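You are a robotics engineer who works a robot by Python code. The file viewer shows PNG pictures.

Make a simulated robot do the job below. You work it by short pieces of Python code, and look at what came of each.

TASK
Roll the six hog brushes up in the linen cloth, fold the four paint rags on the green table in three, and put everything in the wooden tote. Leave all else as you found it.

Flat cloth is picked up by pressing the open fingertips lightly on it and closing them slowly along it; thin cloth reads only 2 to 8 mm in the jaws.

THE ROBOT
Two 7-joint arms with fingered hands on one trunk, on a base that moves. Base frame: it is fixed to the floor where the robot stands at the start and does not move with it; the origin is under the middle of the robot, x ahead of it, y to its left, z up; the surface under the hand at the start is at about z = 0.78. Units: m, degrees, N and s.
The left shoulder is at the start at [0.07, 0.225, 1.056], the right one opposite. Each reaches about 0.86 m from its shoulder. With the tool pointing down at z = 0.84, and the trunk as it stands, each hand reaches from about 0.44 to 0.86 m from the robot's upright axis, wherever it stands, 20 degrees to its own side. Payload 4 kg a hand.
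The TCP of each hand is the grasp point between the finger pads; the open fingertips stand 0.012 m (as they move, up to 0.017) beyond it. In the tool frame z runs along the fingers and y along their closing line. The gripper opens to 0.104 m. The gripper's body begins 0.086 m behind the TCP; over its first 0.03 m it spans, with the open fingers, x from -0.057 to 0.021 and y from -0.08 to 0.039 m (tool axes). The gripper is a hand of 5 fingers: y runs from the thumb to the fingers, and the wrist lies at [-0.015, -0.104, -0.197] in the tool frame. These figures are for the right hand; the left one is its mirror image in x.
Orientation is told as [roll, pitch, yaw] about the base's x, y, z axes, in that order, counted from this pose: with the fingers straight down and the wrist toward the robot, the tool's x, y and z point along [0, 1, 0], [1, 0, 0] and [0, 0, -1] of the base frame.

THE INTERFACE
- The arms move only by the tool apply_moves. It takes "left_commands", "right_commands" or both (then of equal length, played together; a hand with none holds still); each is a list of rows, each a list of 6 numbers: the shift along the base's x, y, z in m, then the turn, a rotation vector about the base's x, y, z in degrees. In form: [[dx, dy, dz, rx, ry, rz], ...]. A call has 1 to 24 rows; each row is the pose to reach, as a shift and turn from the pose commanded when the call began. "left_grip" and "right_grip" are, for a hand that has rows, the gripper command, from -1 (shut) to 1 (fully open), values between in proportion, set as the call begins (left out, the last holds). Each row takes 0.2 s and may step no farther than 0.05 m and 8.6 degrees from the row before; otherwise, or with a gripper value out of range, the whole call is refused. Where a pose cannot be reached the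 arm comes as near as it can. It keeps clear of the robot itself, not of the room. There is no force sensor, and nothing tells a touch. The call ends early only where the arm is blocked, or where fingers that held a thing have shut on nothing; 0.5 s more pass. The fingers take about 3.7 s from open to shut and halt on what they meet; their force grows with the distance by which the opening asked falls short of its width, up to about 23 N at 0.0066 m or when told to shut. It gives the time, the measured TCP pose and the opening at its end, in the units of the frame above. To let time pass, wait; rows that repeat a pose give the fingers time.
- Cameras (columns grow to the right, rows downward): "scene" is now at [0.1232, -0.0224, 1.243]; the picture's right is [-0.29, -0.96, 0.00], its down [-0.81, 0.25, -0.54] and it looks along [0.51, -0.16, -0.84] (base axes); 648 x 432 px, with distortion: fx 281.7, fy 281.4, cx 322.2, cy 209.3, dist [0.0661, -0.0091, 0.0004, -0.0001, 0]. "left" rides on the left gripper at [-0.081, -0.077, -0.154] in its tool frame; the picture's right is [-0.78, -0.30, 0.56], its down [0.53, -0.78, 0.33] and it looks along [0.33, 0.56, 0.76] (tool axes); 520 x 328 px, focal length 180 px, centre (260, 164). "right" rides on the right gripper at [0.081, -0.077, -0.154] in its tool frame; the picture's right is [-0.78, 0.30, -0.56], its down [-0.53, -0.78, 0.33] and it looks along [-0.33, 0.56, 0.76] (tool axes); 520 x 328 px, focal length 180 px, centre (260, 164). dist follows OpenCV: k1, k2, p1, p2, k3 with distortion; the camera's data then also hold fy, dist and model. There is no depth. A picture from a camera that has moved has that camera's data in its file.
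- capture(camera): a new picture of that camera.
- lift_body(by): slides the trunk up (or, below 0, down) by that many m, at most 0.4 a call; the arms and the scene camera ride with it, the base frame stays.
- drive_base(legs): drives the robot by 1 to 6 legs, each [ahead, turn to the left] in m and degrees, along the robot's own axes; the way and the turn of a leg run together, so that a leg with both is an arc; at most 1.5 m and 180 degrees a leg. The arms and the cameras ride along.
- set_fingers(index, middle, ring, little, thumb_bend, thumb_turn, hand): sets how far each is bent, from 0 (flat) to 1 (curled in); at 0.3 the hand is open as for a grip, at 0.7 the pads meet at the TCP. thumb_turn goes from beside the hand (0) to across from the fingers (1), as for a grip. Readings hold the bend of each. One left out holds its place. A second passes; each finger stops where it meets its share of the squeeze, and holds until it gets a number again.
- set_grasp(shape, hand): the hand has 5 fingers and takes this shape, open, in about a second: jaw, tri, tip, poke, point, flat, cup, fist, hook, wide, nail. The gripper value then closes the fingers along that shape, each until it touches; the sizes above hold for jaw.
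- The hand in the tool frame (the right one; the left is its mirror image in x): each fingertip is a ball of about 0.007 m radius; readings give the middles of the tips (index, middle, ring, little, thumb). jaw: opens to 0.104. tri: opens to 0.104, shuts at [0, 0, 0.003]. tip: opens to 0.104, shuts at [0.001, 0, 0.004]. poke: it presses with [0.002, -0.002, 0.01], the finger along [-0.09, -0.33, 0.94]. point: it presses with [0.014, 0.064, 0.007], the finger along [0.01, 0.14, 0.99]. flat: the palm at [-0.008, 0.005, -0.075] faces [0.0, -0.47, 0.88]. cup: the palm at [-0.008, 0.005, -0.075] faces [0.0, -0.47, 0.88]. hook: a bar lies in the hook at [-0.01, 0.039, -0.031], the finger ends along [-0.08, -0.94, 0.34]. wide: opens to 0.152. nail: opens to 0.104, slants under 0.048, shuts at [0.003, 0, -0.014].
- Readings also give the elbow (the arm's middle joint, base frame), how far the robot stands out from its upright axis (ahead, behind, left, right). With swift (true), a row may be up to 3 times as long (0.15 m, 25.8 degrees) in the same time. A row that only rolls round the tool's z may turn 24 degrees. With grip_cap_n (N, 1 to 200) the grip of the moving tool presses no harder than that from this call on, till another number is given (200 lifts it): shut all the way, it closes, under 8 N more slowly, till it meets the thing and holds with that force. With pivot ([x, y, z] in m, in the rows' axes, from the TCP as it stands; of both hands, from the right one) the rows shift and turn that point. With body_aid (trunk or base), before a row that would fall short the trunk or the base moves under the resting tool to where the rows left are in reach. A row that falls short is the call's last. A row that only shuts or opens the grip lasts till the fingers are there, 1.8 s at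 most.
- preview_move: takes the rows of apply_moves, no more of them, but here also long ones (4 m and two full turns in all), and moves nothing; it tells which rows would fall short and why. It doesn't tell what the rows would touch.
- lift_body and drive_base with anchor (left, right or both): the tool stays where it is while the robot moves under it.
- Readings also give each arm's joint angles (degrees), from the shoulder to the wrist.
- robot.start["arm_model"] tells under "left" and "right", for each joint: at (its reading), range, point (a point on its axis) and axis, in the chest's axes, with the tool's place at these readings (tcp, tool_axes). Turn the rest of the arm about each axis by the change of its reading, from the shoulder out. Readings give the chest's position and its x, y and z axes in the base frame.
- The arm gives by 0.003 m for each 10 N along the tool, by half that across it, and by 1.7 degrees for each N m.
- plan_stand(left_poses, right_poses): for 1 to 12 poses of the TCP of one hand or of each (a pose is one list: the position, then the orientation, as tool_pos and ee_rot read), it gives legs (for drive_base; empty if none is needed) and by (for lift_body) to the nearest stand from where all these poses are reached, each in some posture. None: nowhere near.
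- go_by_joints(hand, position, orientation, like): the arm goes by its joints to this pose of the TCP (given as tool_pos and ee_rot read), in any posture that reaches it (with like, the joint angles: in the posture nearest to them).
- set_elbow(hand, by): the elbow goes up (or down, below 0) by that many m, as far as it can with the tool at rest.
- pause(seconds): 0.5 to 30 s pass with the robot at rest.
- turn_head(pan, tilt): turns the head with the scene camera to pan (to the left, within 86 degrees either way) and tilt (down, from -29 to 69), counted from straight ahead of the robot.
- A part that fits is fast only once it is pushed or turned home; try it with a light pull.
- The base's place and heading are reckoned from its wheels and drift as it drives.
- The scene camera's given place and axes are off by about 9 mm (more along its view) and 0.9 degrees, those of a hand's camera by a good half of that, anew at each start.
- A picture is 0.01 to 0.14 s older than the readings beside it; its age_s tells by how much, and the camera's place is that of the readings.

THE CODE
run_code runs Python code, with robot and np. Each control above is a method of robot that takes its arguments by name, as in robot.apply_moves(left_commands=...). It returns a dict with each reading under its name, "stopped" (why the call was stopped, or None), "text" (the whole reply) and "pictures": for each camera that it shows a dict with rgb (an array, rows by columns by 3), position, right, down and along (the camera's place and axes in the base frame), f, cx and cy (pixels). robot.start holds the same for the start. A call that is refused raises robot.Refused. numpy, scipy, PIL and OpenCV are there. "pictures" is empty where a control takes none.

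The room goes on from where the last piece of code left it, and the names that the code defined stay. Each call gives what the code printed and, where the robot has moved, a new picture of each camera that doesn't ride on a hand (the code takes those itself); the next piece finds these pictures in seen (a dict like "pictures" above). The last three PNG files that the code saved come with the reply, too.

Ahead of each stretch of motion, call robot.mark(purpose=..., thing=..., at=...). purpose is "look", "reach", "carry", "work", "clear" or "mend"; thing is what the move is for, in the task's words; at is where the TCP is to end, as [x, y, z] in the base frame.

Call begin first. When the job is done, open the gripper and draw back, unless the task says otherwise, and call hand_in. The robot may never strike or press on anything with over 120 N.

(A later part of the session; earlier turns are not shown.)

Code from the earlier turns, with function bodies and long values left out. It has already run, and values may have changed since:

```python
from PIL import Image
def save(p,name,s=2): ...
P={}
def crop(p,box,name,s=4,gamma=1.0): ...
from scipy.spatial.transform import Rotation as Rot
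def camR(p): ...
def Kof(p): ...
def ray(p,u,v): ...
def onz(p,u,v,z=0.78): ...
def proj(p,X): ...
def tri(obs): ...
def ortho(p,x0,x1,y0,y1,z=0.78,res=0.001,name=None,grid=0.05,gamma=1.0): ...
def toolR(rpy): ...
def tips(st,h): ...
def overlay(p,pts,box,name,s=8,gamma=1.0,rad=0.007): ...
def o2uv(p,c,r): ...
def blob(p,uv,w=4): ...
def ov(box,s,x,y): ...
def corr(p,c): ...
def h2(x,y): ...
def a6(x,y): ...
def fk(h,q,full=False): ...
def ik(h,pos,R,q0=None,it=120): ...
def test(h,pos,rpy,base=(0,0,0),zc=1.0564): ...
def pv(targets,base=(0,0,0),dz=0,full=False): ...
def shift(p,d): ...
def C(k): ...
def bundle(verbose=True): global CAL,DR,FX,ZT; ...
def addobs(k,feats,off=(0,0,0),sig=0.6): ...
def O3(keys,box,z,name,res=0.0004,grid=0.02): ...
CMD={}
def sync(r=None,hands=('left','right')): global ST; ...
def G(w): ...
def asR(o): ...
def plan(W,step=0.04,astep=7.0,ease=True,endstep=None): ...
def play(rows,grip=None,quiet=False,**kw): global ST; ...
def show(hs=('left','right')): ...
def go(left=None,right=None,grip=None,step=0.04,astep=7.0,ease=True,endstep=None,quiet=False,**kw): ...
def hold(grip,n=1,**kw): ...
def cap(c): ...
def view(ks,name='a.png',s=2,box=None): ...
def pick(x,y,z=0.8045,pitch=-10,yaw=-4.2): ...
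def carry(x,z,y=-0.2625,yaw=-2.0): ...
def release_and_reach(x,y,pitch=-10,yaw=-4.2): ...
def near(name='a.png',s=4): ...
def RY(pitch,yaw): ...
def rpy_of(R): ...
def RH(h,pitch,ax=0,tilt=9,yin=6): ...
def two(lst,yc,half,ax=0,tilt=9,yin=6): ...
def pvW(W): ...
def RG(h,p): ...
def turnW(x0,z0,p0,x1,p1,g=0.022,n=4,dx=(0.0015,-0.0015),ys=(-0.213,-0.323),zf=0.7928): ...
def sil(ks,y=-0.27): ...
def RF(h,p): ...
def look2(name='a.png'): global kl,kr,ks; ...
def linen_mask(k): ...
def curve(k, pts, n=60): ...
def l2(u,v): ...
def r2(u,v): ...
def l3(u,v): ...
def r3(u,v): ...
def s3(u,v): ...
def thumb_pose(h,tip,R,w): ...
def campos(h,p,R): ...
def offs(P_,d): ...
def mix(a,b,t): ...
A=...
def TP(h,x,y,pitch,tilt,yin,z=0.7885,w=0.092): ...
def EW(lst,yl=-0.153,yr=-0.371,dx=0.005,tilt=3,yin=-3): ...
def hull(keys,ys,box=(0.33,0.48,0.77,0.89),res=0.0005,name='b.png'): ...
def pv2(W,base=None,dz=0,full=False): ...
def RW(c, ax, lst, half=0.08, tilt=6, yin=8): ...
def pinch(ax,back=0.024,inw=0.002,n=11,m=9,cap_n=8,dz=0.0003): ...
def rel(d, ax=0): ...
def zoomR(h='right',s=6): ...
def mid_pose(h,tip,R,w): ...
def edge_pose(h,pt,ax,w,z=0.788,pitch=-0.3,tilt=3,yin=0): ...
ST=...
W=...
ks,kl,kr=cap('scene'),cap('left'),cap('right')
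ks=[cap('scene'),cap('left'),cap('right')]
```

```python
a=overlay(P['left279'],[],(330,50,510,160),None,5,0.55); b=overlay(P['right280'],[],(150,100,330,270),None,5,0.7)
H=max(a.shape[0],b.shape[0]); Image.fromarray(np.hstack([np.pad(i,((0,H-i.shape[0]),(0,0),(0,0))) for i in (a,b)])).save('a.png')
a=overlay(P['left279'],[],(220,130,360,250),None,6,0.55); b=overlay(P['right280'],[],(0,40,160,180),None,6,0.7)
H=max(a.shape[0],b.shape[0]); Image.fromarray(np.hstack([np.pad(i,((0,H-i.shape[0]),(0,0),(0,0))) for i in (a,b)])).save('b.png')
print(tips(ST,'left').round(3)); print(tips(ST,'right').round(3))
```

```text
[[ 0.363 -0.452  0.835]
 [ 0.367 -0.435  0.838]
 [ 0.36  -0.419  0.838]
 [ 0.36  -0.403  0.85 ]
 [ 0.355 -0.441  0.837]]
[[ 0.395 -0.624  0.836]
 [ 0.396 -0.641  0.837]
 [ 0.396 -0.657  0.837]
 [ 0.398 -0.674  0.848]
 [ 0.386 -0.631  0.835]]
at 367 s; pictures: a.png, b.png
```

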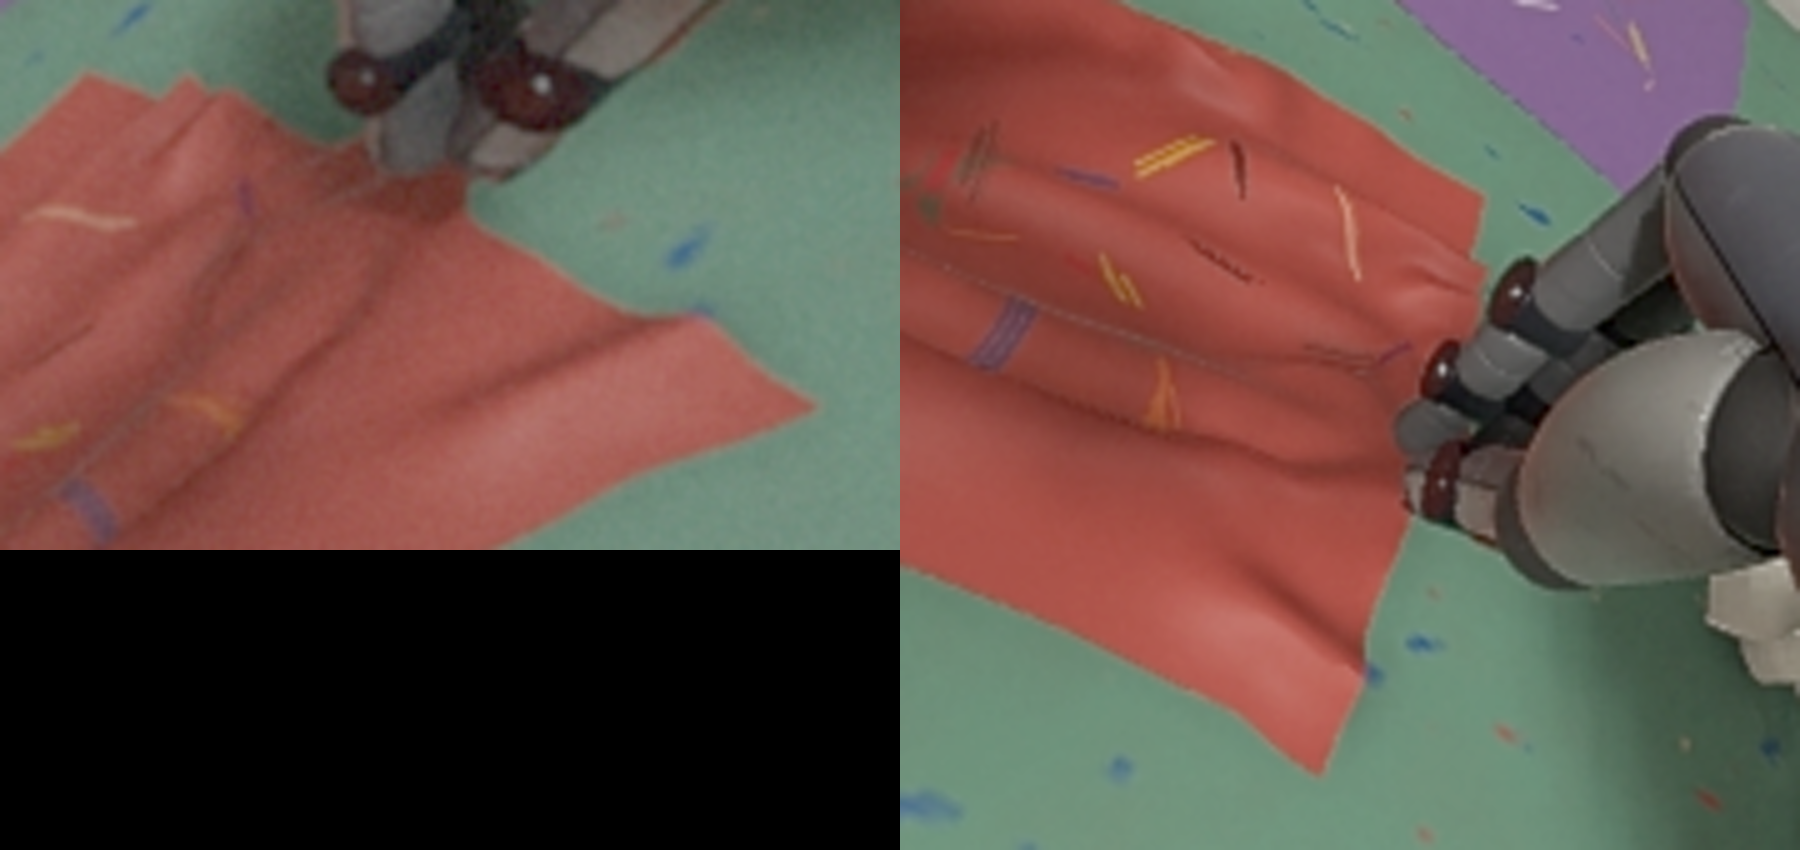

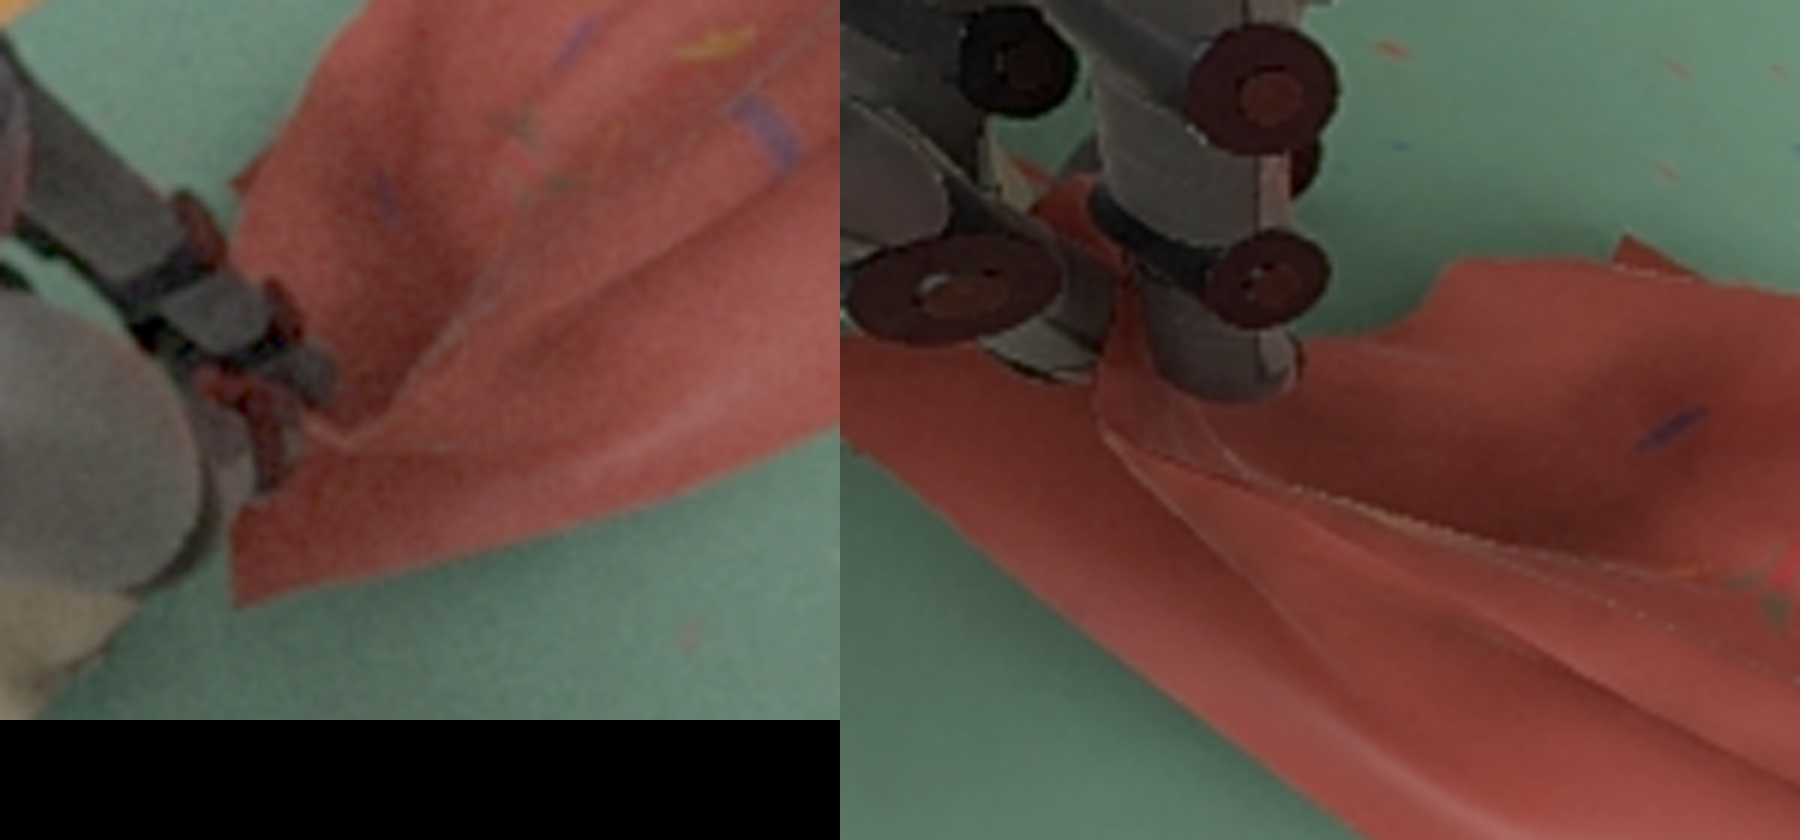

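```python
def pinchH(hs,back=0.024,n=12,m=10,cap_n=200,dz=0.0003,extra=None):
    t=np.minimum(1,np.arange(1,n+1)/m)[:,None]; rows={}
    for h in hs:
        u=CMD[h][1][:,1].copy(); u[2]=0; u/=np.linalg.norm(u)
        e=np.zeros(3) if not extra or h not in extra else np.array(extra[h])
        rows[h]=np.c_[-t*back*u+t*e+[0,0,dz],np.zeros((n,3))]
    return play(rows,{h:-1 for h in hs},grip_cap_n=cap_n)
robot.mark(purpose='mend',thing='red paint rag',at=[0.39,-0.626,0.7915])
R=RH('right',0,0,4,5)
hold({'right':G(0.062)},1,grip_cap_n=200,quiet=True) if False else None
rows={'right':np.array([np.r_[(np.array([0.391,-0.626,z])-CMD['right'][0])*[f,f,1],f*Rot.from_matrix(R@CMD['right'][1].T).as_rotvec(degrees=True)] for z,f in [(0.838,.15),(0.835,.3),(0.831,.5),(0.826,.7),(0.82,.85),(0.814,1),(0.808,1),(0.803,1),(0.799,1),(0.796,1),(0.7935,1),(0.7915,1)]])}
play(rows,{'right':G(0.062)},grip_cap_n=200)
print(tips(ST,'right').round(4))
kl,kr=cap('left'),cap('right')
a=overlay(P[kl],[],(330,50,510,180),None,5,0.55); b=overlay(P[kr],[],(130,100,310,280),None,5,0.7)
H=max(a.shape[0],b.shape[0]); Image.fromarray(np.hstack([np.pad(i,((0,H-i.shape[0]),(0,0),(0,0))) for i in (a,b)])).save('a.png')
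```

```text
t369.3 right [0.3917, -0.6259, 0.7932] [3.9, -0.5, 5.1] w 0.0621 err mm [0.7, 0.1, 1.7] elb [0.015, -0.786, 1.068]
[[ 0.4293 -0.6157  0.7898]
 [ 0.4308 -0.633   0.7886]
 [ 0.4319 -0.6502  0.7918]
 [ 0.4361 -0.6661  0.8034]
 [ 0.3531 -0.629   0.7905]]
at 369 s; pictures: scene, a.png
```

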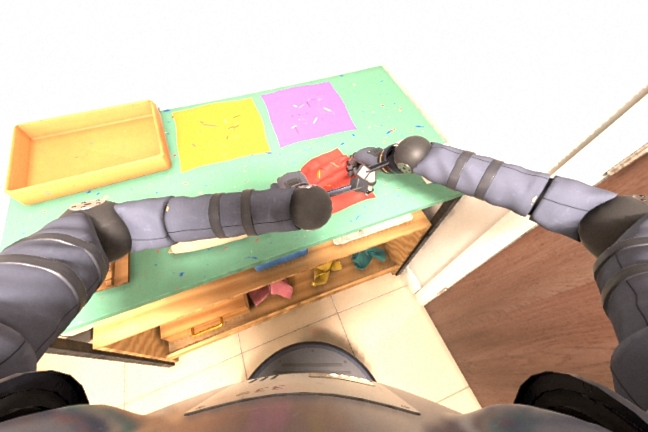

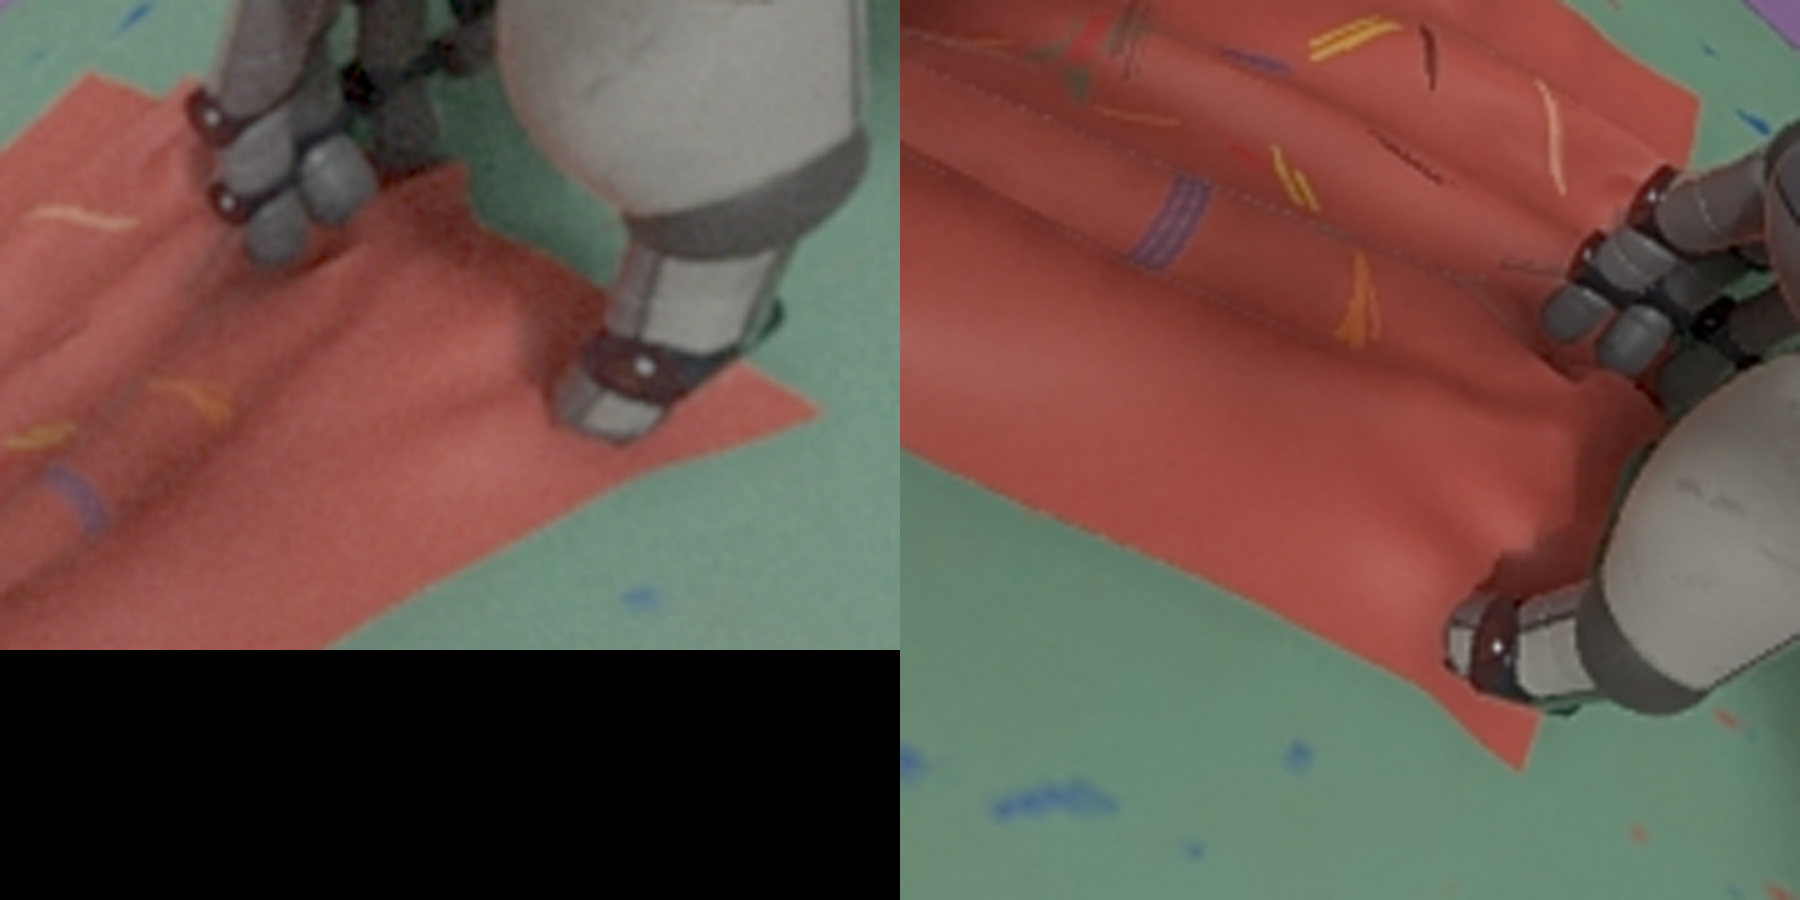

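```python
def pinchH(hs,back=0.024,n=12,m=10,cap_n=200,dz=0.0003,extra=None,dp=0):
    t=np.minimum(1,np.arange(1,n+1)/m)[:,None]; rows={}
    for h in hs:
        u=CMD[h][1][:,1].copy(); u[2]=0; u/=np.linalg.norm(u); v=np.array([-u[1],u[0],0])
        e=np.zeros(3) if not extra or h not in extra else np.array(extra[h])
        rows[h]=np.c_[-t*back*u+t*e+[0,0,dz],np.ones((n,1))*v*dp]
    return play(rows,{h:-1 for h in hs},grip_cap_n=cap_n)
robot.mark(purpose='reach',thing='red paint rag',at=[0.367,-0.626,0.792])
pinchH(['right'],back=0.024,dz=0.0,dp=-1.0)
print(tips(ST,'right').round(4), ST['right_bend'])
kl,kr=cap('left'),cap('right')
a=overlay(P[kl],[],(330,50,510,180),None,5,0.55); b=overlay(P[kr],[],(130,100,310,280),None,5,0.7)
H=max(a.shape[0],b.shape[0]); Image.fromarray(np.hstack([np.pad(i,((0,H-i.shape[0]),(0,0),(0,0))) for i in (a,b)])).save('a.png')
```

```text
t372.2 right [0.3684, -0.6281, 0.7948] [4.1, -1.5, 5.1] w 0.0 err mm [1.3, -0.0, 3.3] elb [-0.009, -0.797, 1.067]
[[ 0.3714 -0.6218  0.7913]
 [ 0.3822 -0.637   0.7908]
 [ 0.3712 -0.6556  0.7926]
 [ 0.3744 -0.6721  0.8031]
 [ 0.3581 -0.6303  0.7904]] [0.68, 0.66, 0.72, 0.72, 0.7, 1.0]
at 372 s; pictures: scene, a.png
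```

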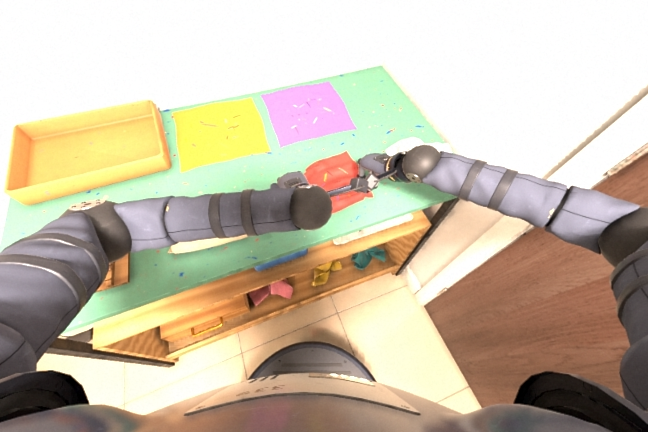

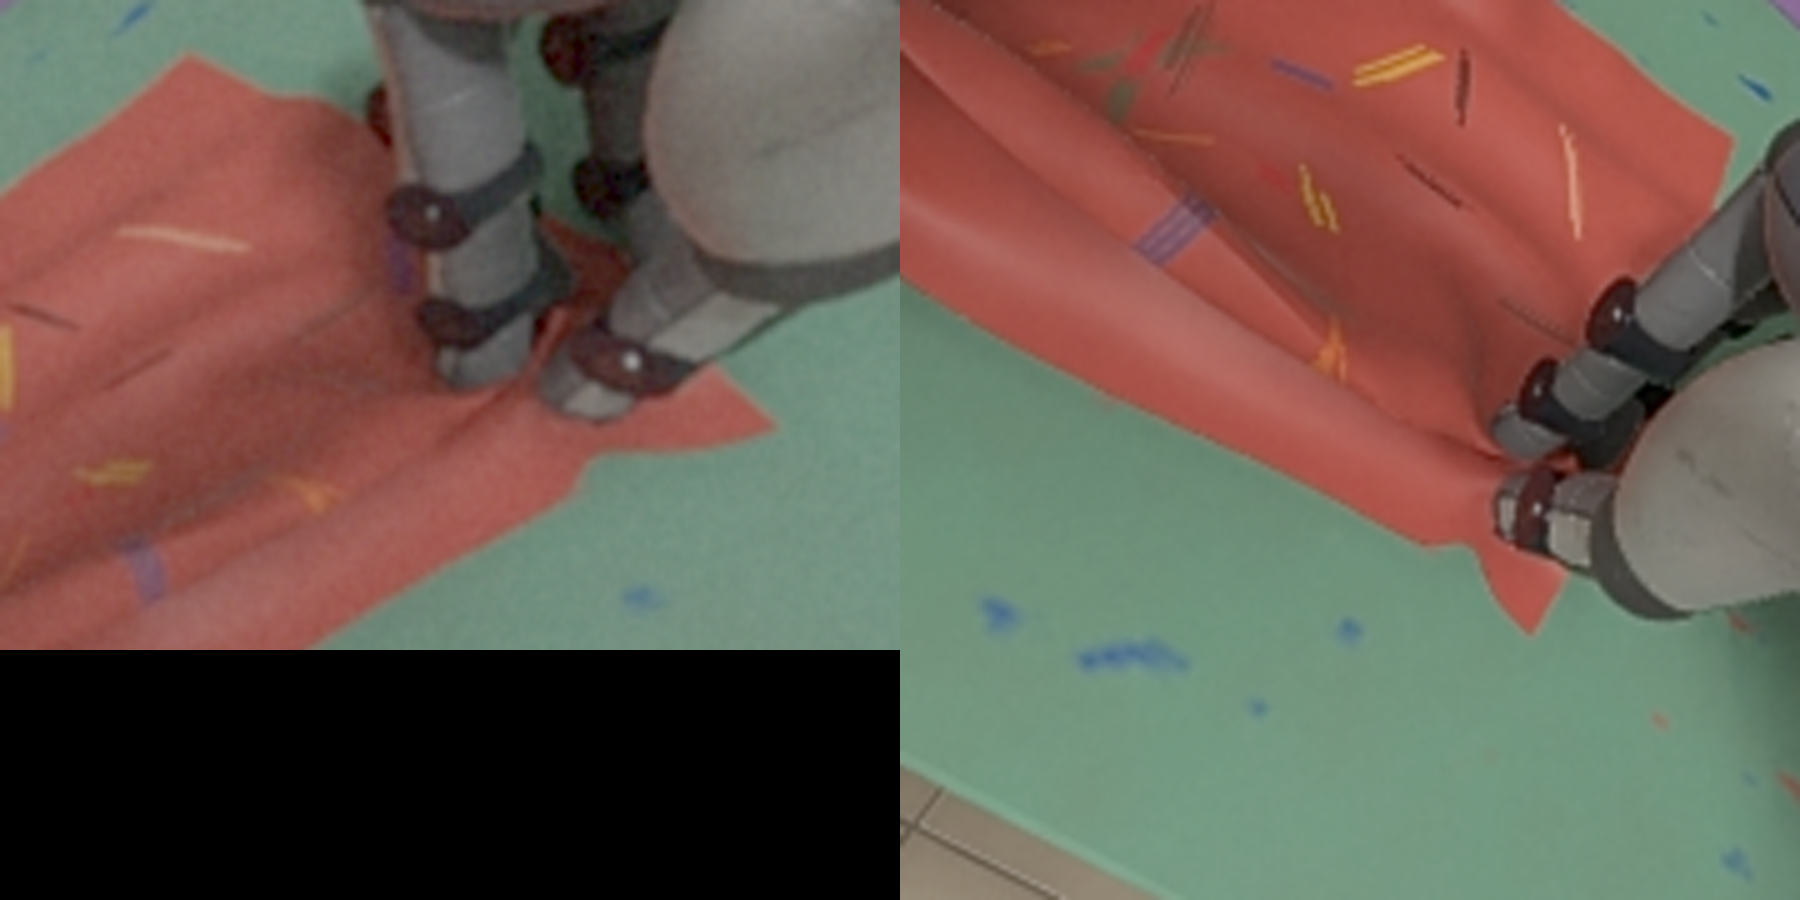

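```python
def W2(lst,yl,yr,ax=0,tilt=(3,4),yin=(0,5),dz=(0,0),dx=(0,0)):
    return {'left':[(np.array([x+dx[0],yl,z+dz[0]]),RH('left',p,ax,tilt[0],yin[0])) for x,z,p in lst],'right':[(np.array([x+dx[1],yr,z+dz[1]]),RH('right',p,ax,tilt[1],yin[1])) for x,z,p in lst]}
full=W2([(0.42,0.88,-8),(0.53,0.975,-15),(0.47,0.875,-12),(0.55,0.80,-2),(0.52,0.797,0)],-0.446,-0.631)
print(pv2(full))
W=W2([(0.385,0.85,-6),(0.45,0.92,-11),(0.535,0.975,-15)],-0.446,-0.631)
W['left'][0]=(np.array([0.385,-0.446,0.858]),W['left'][0][1])
robot.mark(purpose='work',thing='red paint rag',at=[0.535,-0.631,0.975])
go(**W,step=0.02)
ks=[cap('scene'),cap('left'),cap('right')]
view(ks[:1],'a.png',4,(220,80,460,260)); view(ks[1:],'b.png',1.7)
```

```text
every row is in reach
t376.3 left [0.5357, -0.446, 0.975] [-2.8, -15.0, 0.0] w 0.0 err mm [0.7, 0.0, 0.0] elb [0.358, -0.114, 1.097]
t376.3 right [0.5354, -0.6307, 0.9751] [2.4, -15.3, 5.4] w 0.0 err mm [0.4, 0.3, 0.1] elb [0.089, -0.76, 1.131]
at 377 s; pictures: scene, a.png, b.png
```

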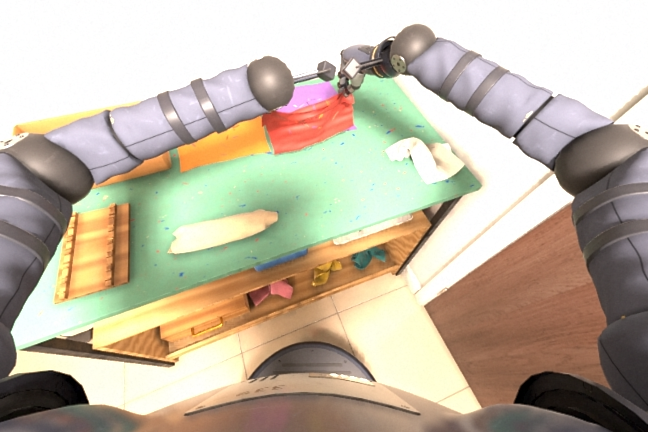

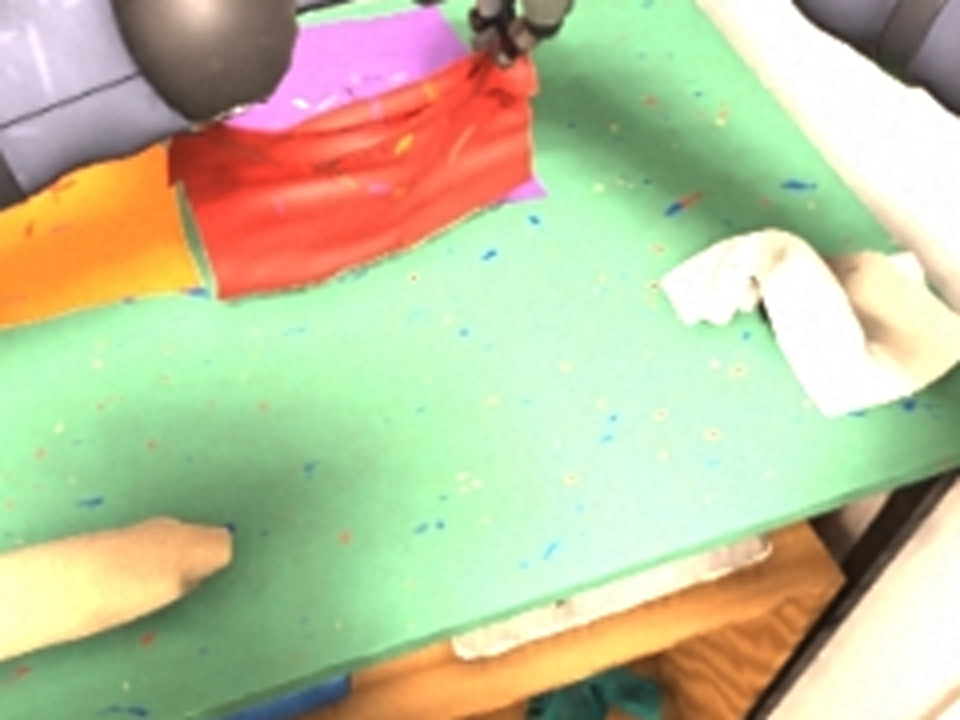

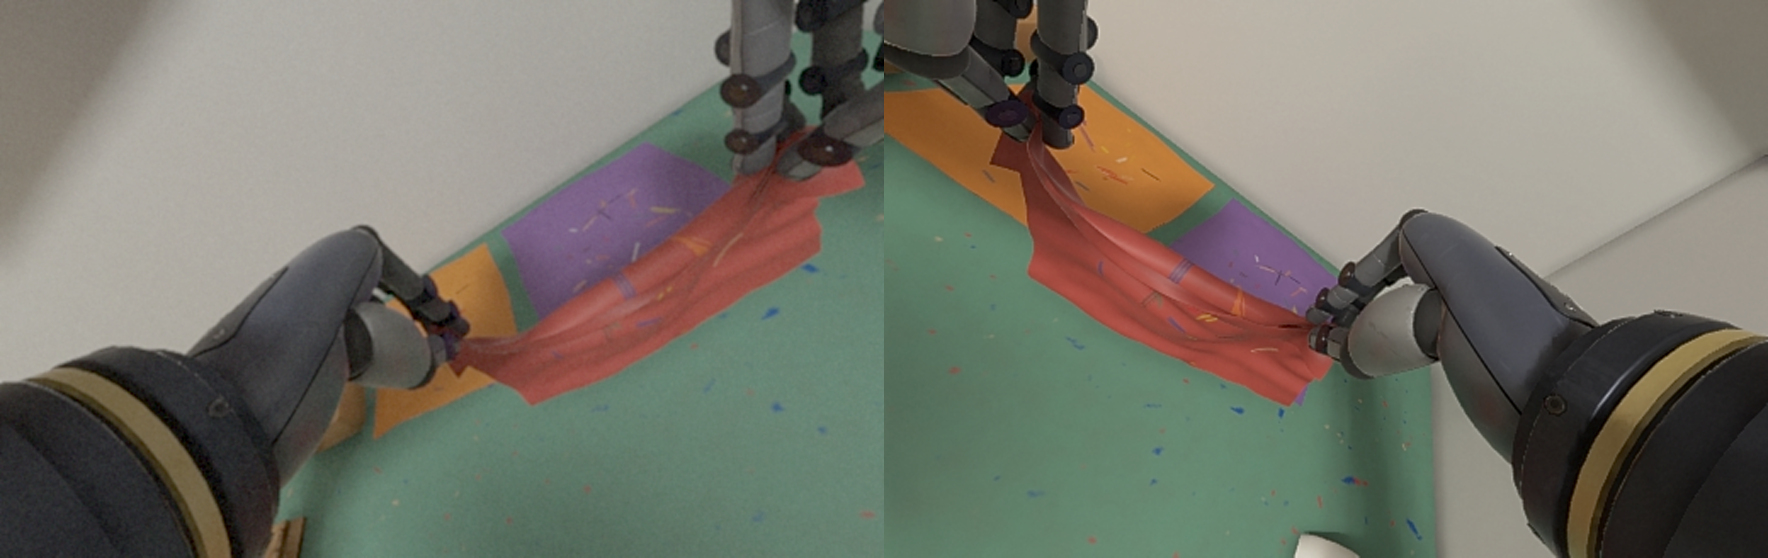

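```python
print(ks)
a=overlay(P[ks[1]],[],(240,70,520,260),None,5,0.55); Image.fromarray(a).save('a.png')
b=overlay(P[ks[2]],[],(40,40,300,260),None,5,0.7); Image.fromarray(b).save('b.png')
s,l,r=[C(k) for k in ks]
print('BL',tri([(s,220+217/4,80+298/4),(l,531/1.7,404/1.7),(r,(1030-884)/1.7,271/1.7)]))
print('BR',tri([(s,220+533/4,80+182/4),(l,821/1.7,250/1.7),(r,(1292-884)/1.7,405/1.7)]))
print('TL',tri([(l,457/1.7,376/1.7),(r,(991-884)/1.7,162/1.7)]))
print(tips(ST,'left').round(3)); print(tips(ST,'right').round(3))
```

```text
['scene285', 'left286', 'right287']
BL (array([ 0.54179399, -0.43645908,  0.82662866]), [array([-0.8, -1. ]), array([-0.5,  0.1]), array([-0.1,  2.8])])
BR (array([ 0.55585741, -0.68391143,  0.83352933]), [array([ 0.3, -0. ]), array([-0.2, -0.9]), array([-0.9,  0. ])])
TL (array([ 0.53596873, -0.4214609 ,  0.93307488]), [array([0. , 0.2]), array([ 0.3, -0.1])])
[[ 0.542 -0.452  0.972]
 [ 0.546 -0.435  0.976]
 [ 0.539 -0.419  0.974]
 [ 0.538 -0.403  0.986]
 [ 0.534 -0.441  0.973]]
[[ 0.541 -0.623  0.972]
 [ 0.547 -0.641  0.975]
 [ 0.54  -0.659  0.973]
 [ 0.539 -0.674  0.986]
 [ 0.528 -0.633  0.97 ]]
at 377 s; pictures: a.png, b.png
```

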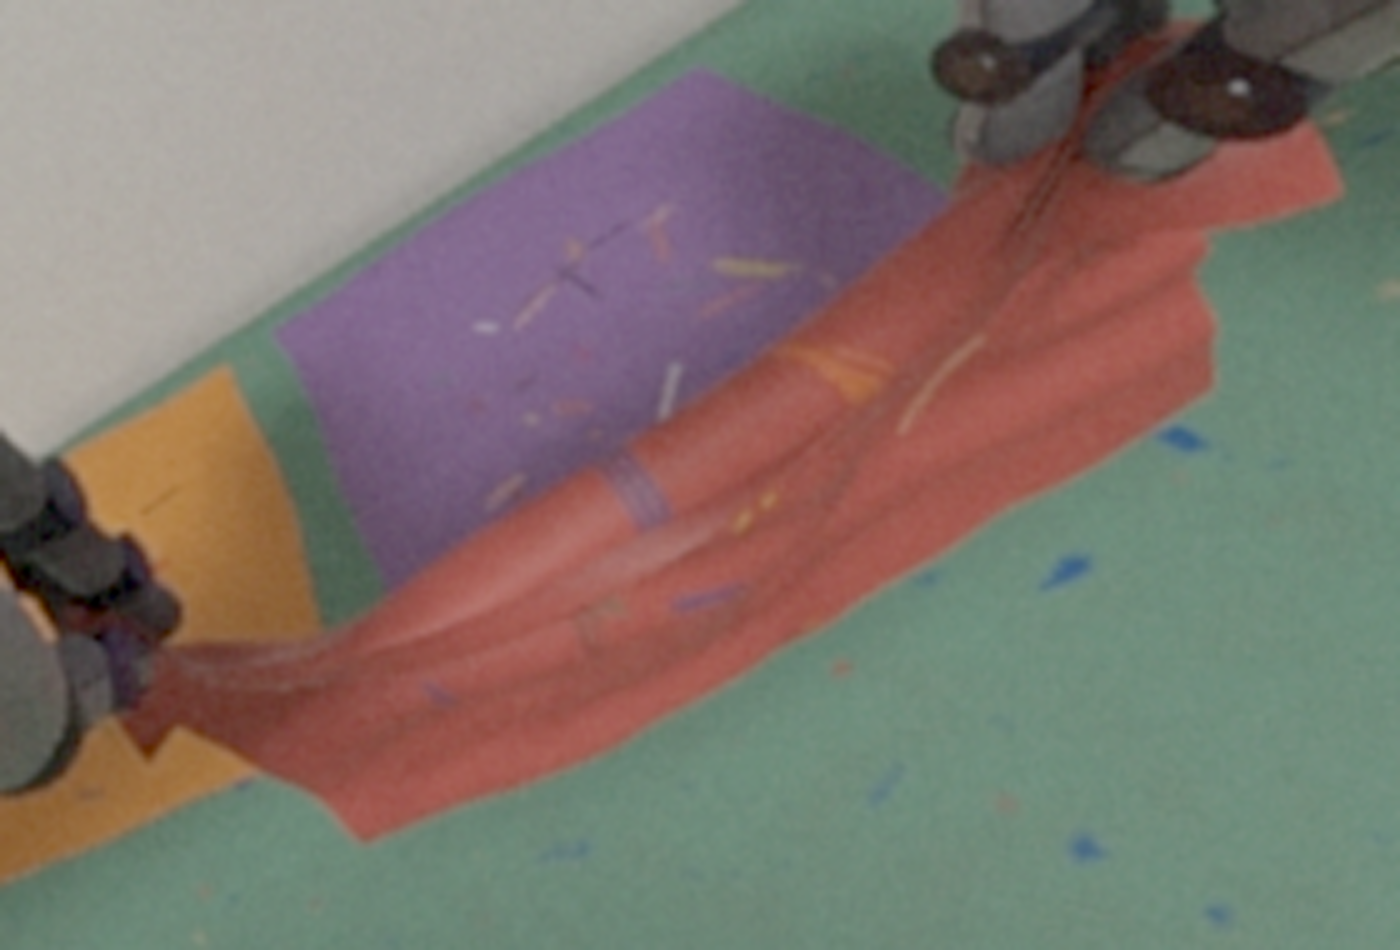

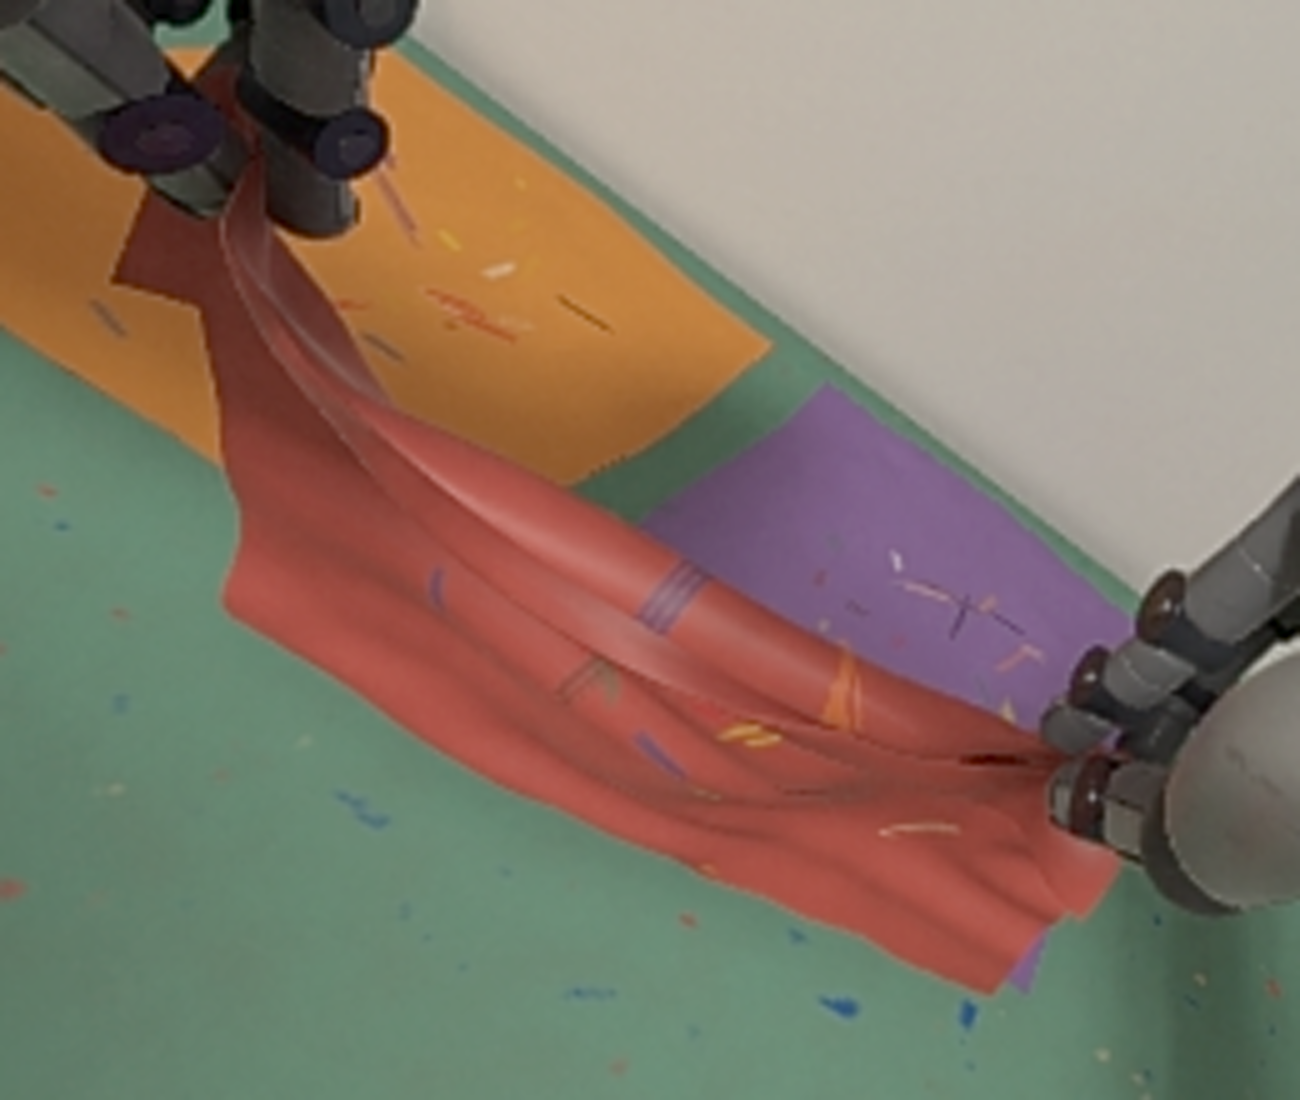

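```python
def LR(a,b): 
    X,e=tri([(l,240+a[0]/5,70+a[1]/5),(r,40+b[0]/5,40+b[1]/5)]); return X.round(3),e
for n,a,b in [('stripe top',(615,460),(690,572)),('stripe bot',(655,522),(652,628)),('orange top',(790,348),(848,650)),('orange bot',(872,392),(845,728)),('purple dash',(708,600),(662,758)),('blue dash',(437,693),(438,588)),('cream top',(982,340),(957,828)),('cream bot',(903,432),(880,833)),('BL',(365,843),(225,605)),('BR',(1213,385),(993,993)),('TR',(1343,192),(1085,917))]:
    print(n,*LR(a,b))
```

```text
stripe top [ 0.52  -0.543  0.973] [array([-0.1, -0.2]), array([-0.1,  0.1])]
stripe bot [ 0.512 -0.543  0.962] [array([-0.1, -0.4]), array([-0.3,  0.2])]
orange top [ 0.522 -0.573  0.975] [array([-0.4, -1.1]), array([-0.8,  0.6])]
orange bot [ 0.518 -0.582  0.959] [array([-0.4, -1.2]), array([-0.8,  0.7])]
purple dash [ 0.534 -0.553  0.887] [array([-0.2, -0.7]), array([-0.6,  0.4])]
blue dash [ 0.541 -0.487  0.889] [array([-0.1, -0.3]), array([-0.3,  0.2])]
cream top [ 0.554 -0.628  0.901] [array([-0.3, -0.8]), array([-0.5,  0.5])]
cream bot [ 0.56  -0.616  0.871] [array([-0.2, -0.4]), array([-0.3,  0.3])]
BL [ 0.534 -0.442  0.843] [array([-0.1, -0.6]), array([-0.7,  0.4])]
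BR [ 0.556 -0.684  0.832] [array([-0., -0.]), array([-0.,  0.])]
TR [ 0.521 -0.653  0.944] [array([-0.5, -1.3]), array([-0.7,  0.7])]
at 377 s; pictures: none, as the robot has not moved
```

```python
print(pv2(W2([(0.455,0.848,-8),(0.50,0.82,10),(0.525,0.797,25),(0.54,0.80,35)],-0.45,-0.638)))
W=W2([(0.552,0.962,-15),(0.545,0.935,-14),(0.505,0.888,-11),(0.455,0.85,-6)],-0.444,-0.632)
robot.mark(purpose='work',thing='red paint rag',at=[0.455,-0.632,0.85])
go(**W,step=0.014)
ks=[cap('scene'),cap('left'),cap('right')]
O3(ks,(0.36,0.64,-0.72,-0.38),0.783,'a.png',res=0.00055); view(ks[1:],'b.png',1.7)
```

```text
right hand would fall short: row 3, 4 (row 3: the arm is stretched; short by 0.02 m and 9.0 degrees; no clear posture reaches the last pose from here; it does with the base 0.2 m ahead and 0.0 to the left; with body_aid the robot looks for a place from which the rows are in reach)
t384.0 left [0.4545, -0.4444, 0.85] [-3.2, -6.0, 0.0] w 0.0 err mm [-0.5, -0.4, 0.0] elb [0.328, -0.108, 1.037]
t384.0 right [0.455, -0.6323, 0.8505] [3.4, -6.6, 5.0] w 0.0 err mm [0.0, -0.3, 0.5] elb [0.044, -0.776, 1.084]
at 384 s; pictures: scene, a.png, b.png
```

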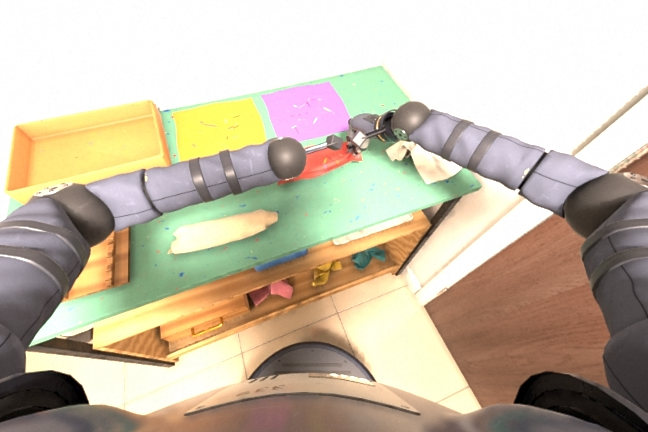

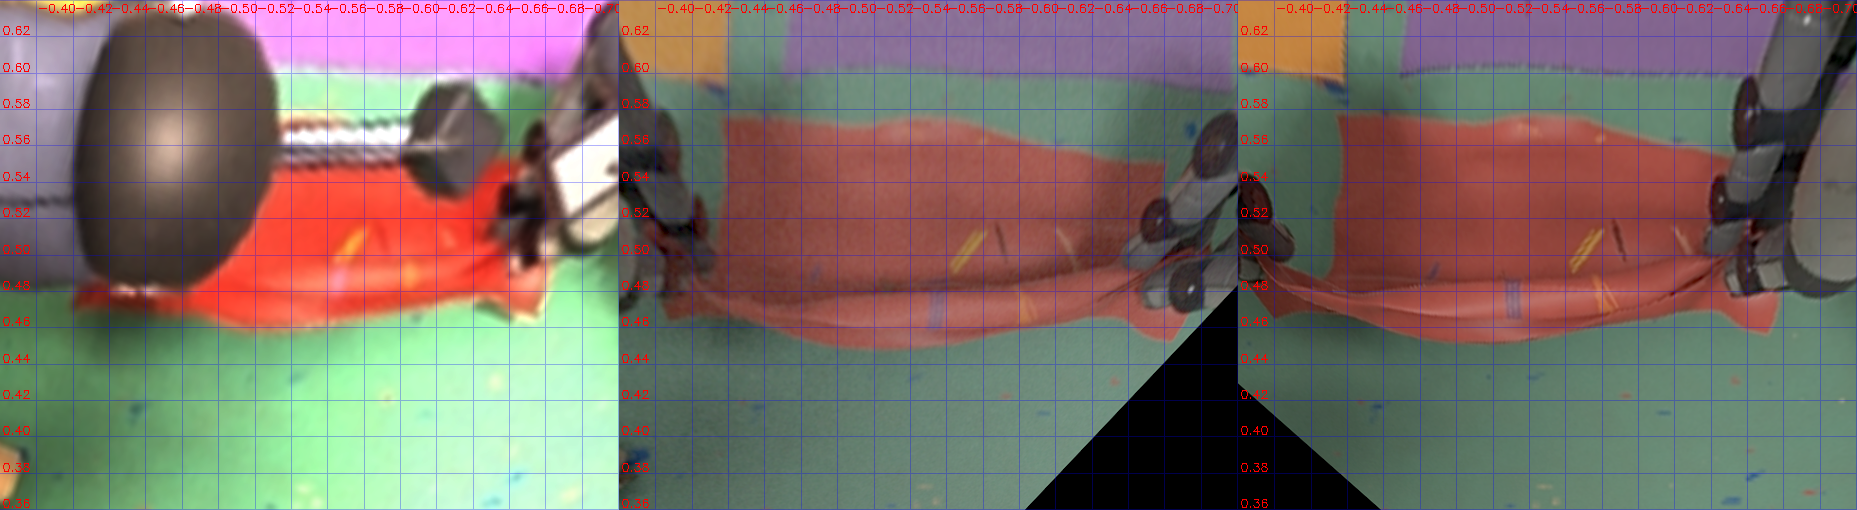

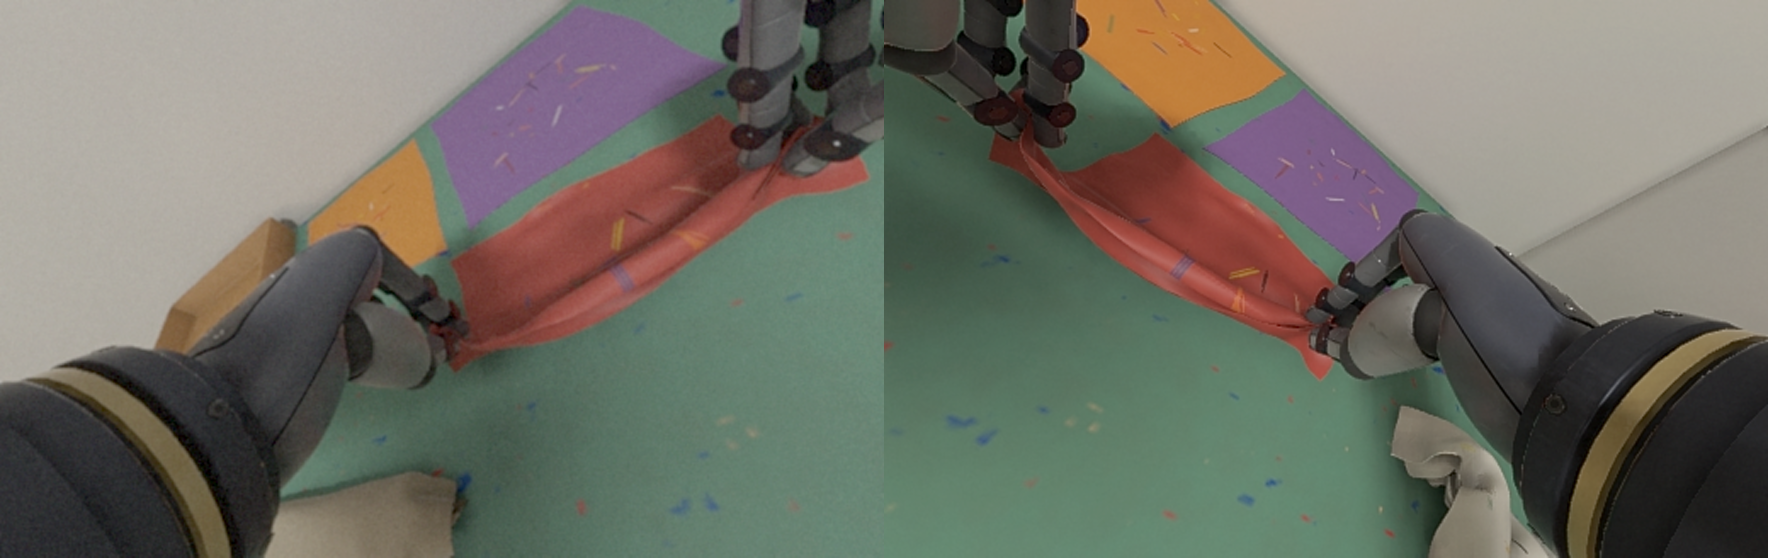

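```python
W={'left':[(np.array([0.402,-0.444,0.853]),RH('left',-3,0,3,0))],'right':[(np.array([0.422,-0.633,0.846]),RH('right',-3,0,4,5))]}
robot.mark(purpose='work',thing='red paint rag',at=[0.422,-0.633,0.846])
go(**W,step=0.014)
print(pv2(W2([(0.44,0.848,0),(0.47,0.825,10),(0.495,0.80,22),(0.52,0.81,15)],-0.45,-0.638)))
ks=[cap('scene'),cap('left'),cap('right')]
O3(ks,(0.34,0.62,-0.72,-0.38),0.783,'a.png',res=0.00055); view(ks[1:],'b.png',1.7)
```

```text
t386.0 left [0.4025, -0.4438, 0.8532] [-3.1, -3.1, 0.0] w 0.0 err mm [0.5, 0.2, 0.2] elb [0.321, -0.11, 1.024]
t386.0 right [0.4226, -0.6327, 0.8462] [3.6, -3.4, 4.9] w 0.0 err mm [0.6, 0.3, 0.2] elb [0.026, -0.788, 1.085]
right hand would fall short: row 3, 4 (row 3: the arm is stretched; short by 0.005 m and 1.0 degrees; the last pose is in reach with the trunk moved by -0.05 m; with body_aid the robot looks for a place from which the rows are in reach)
at 386 s; pictures: scene, a.png, b.png
```

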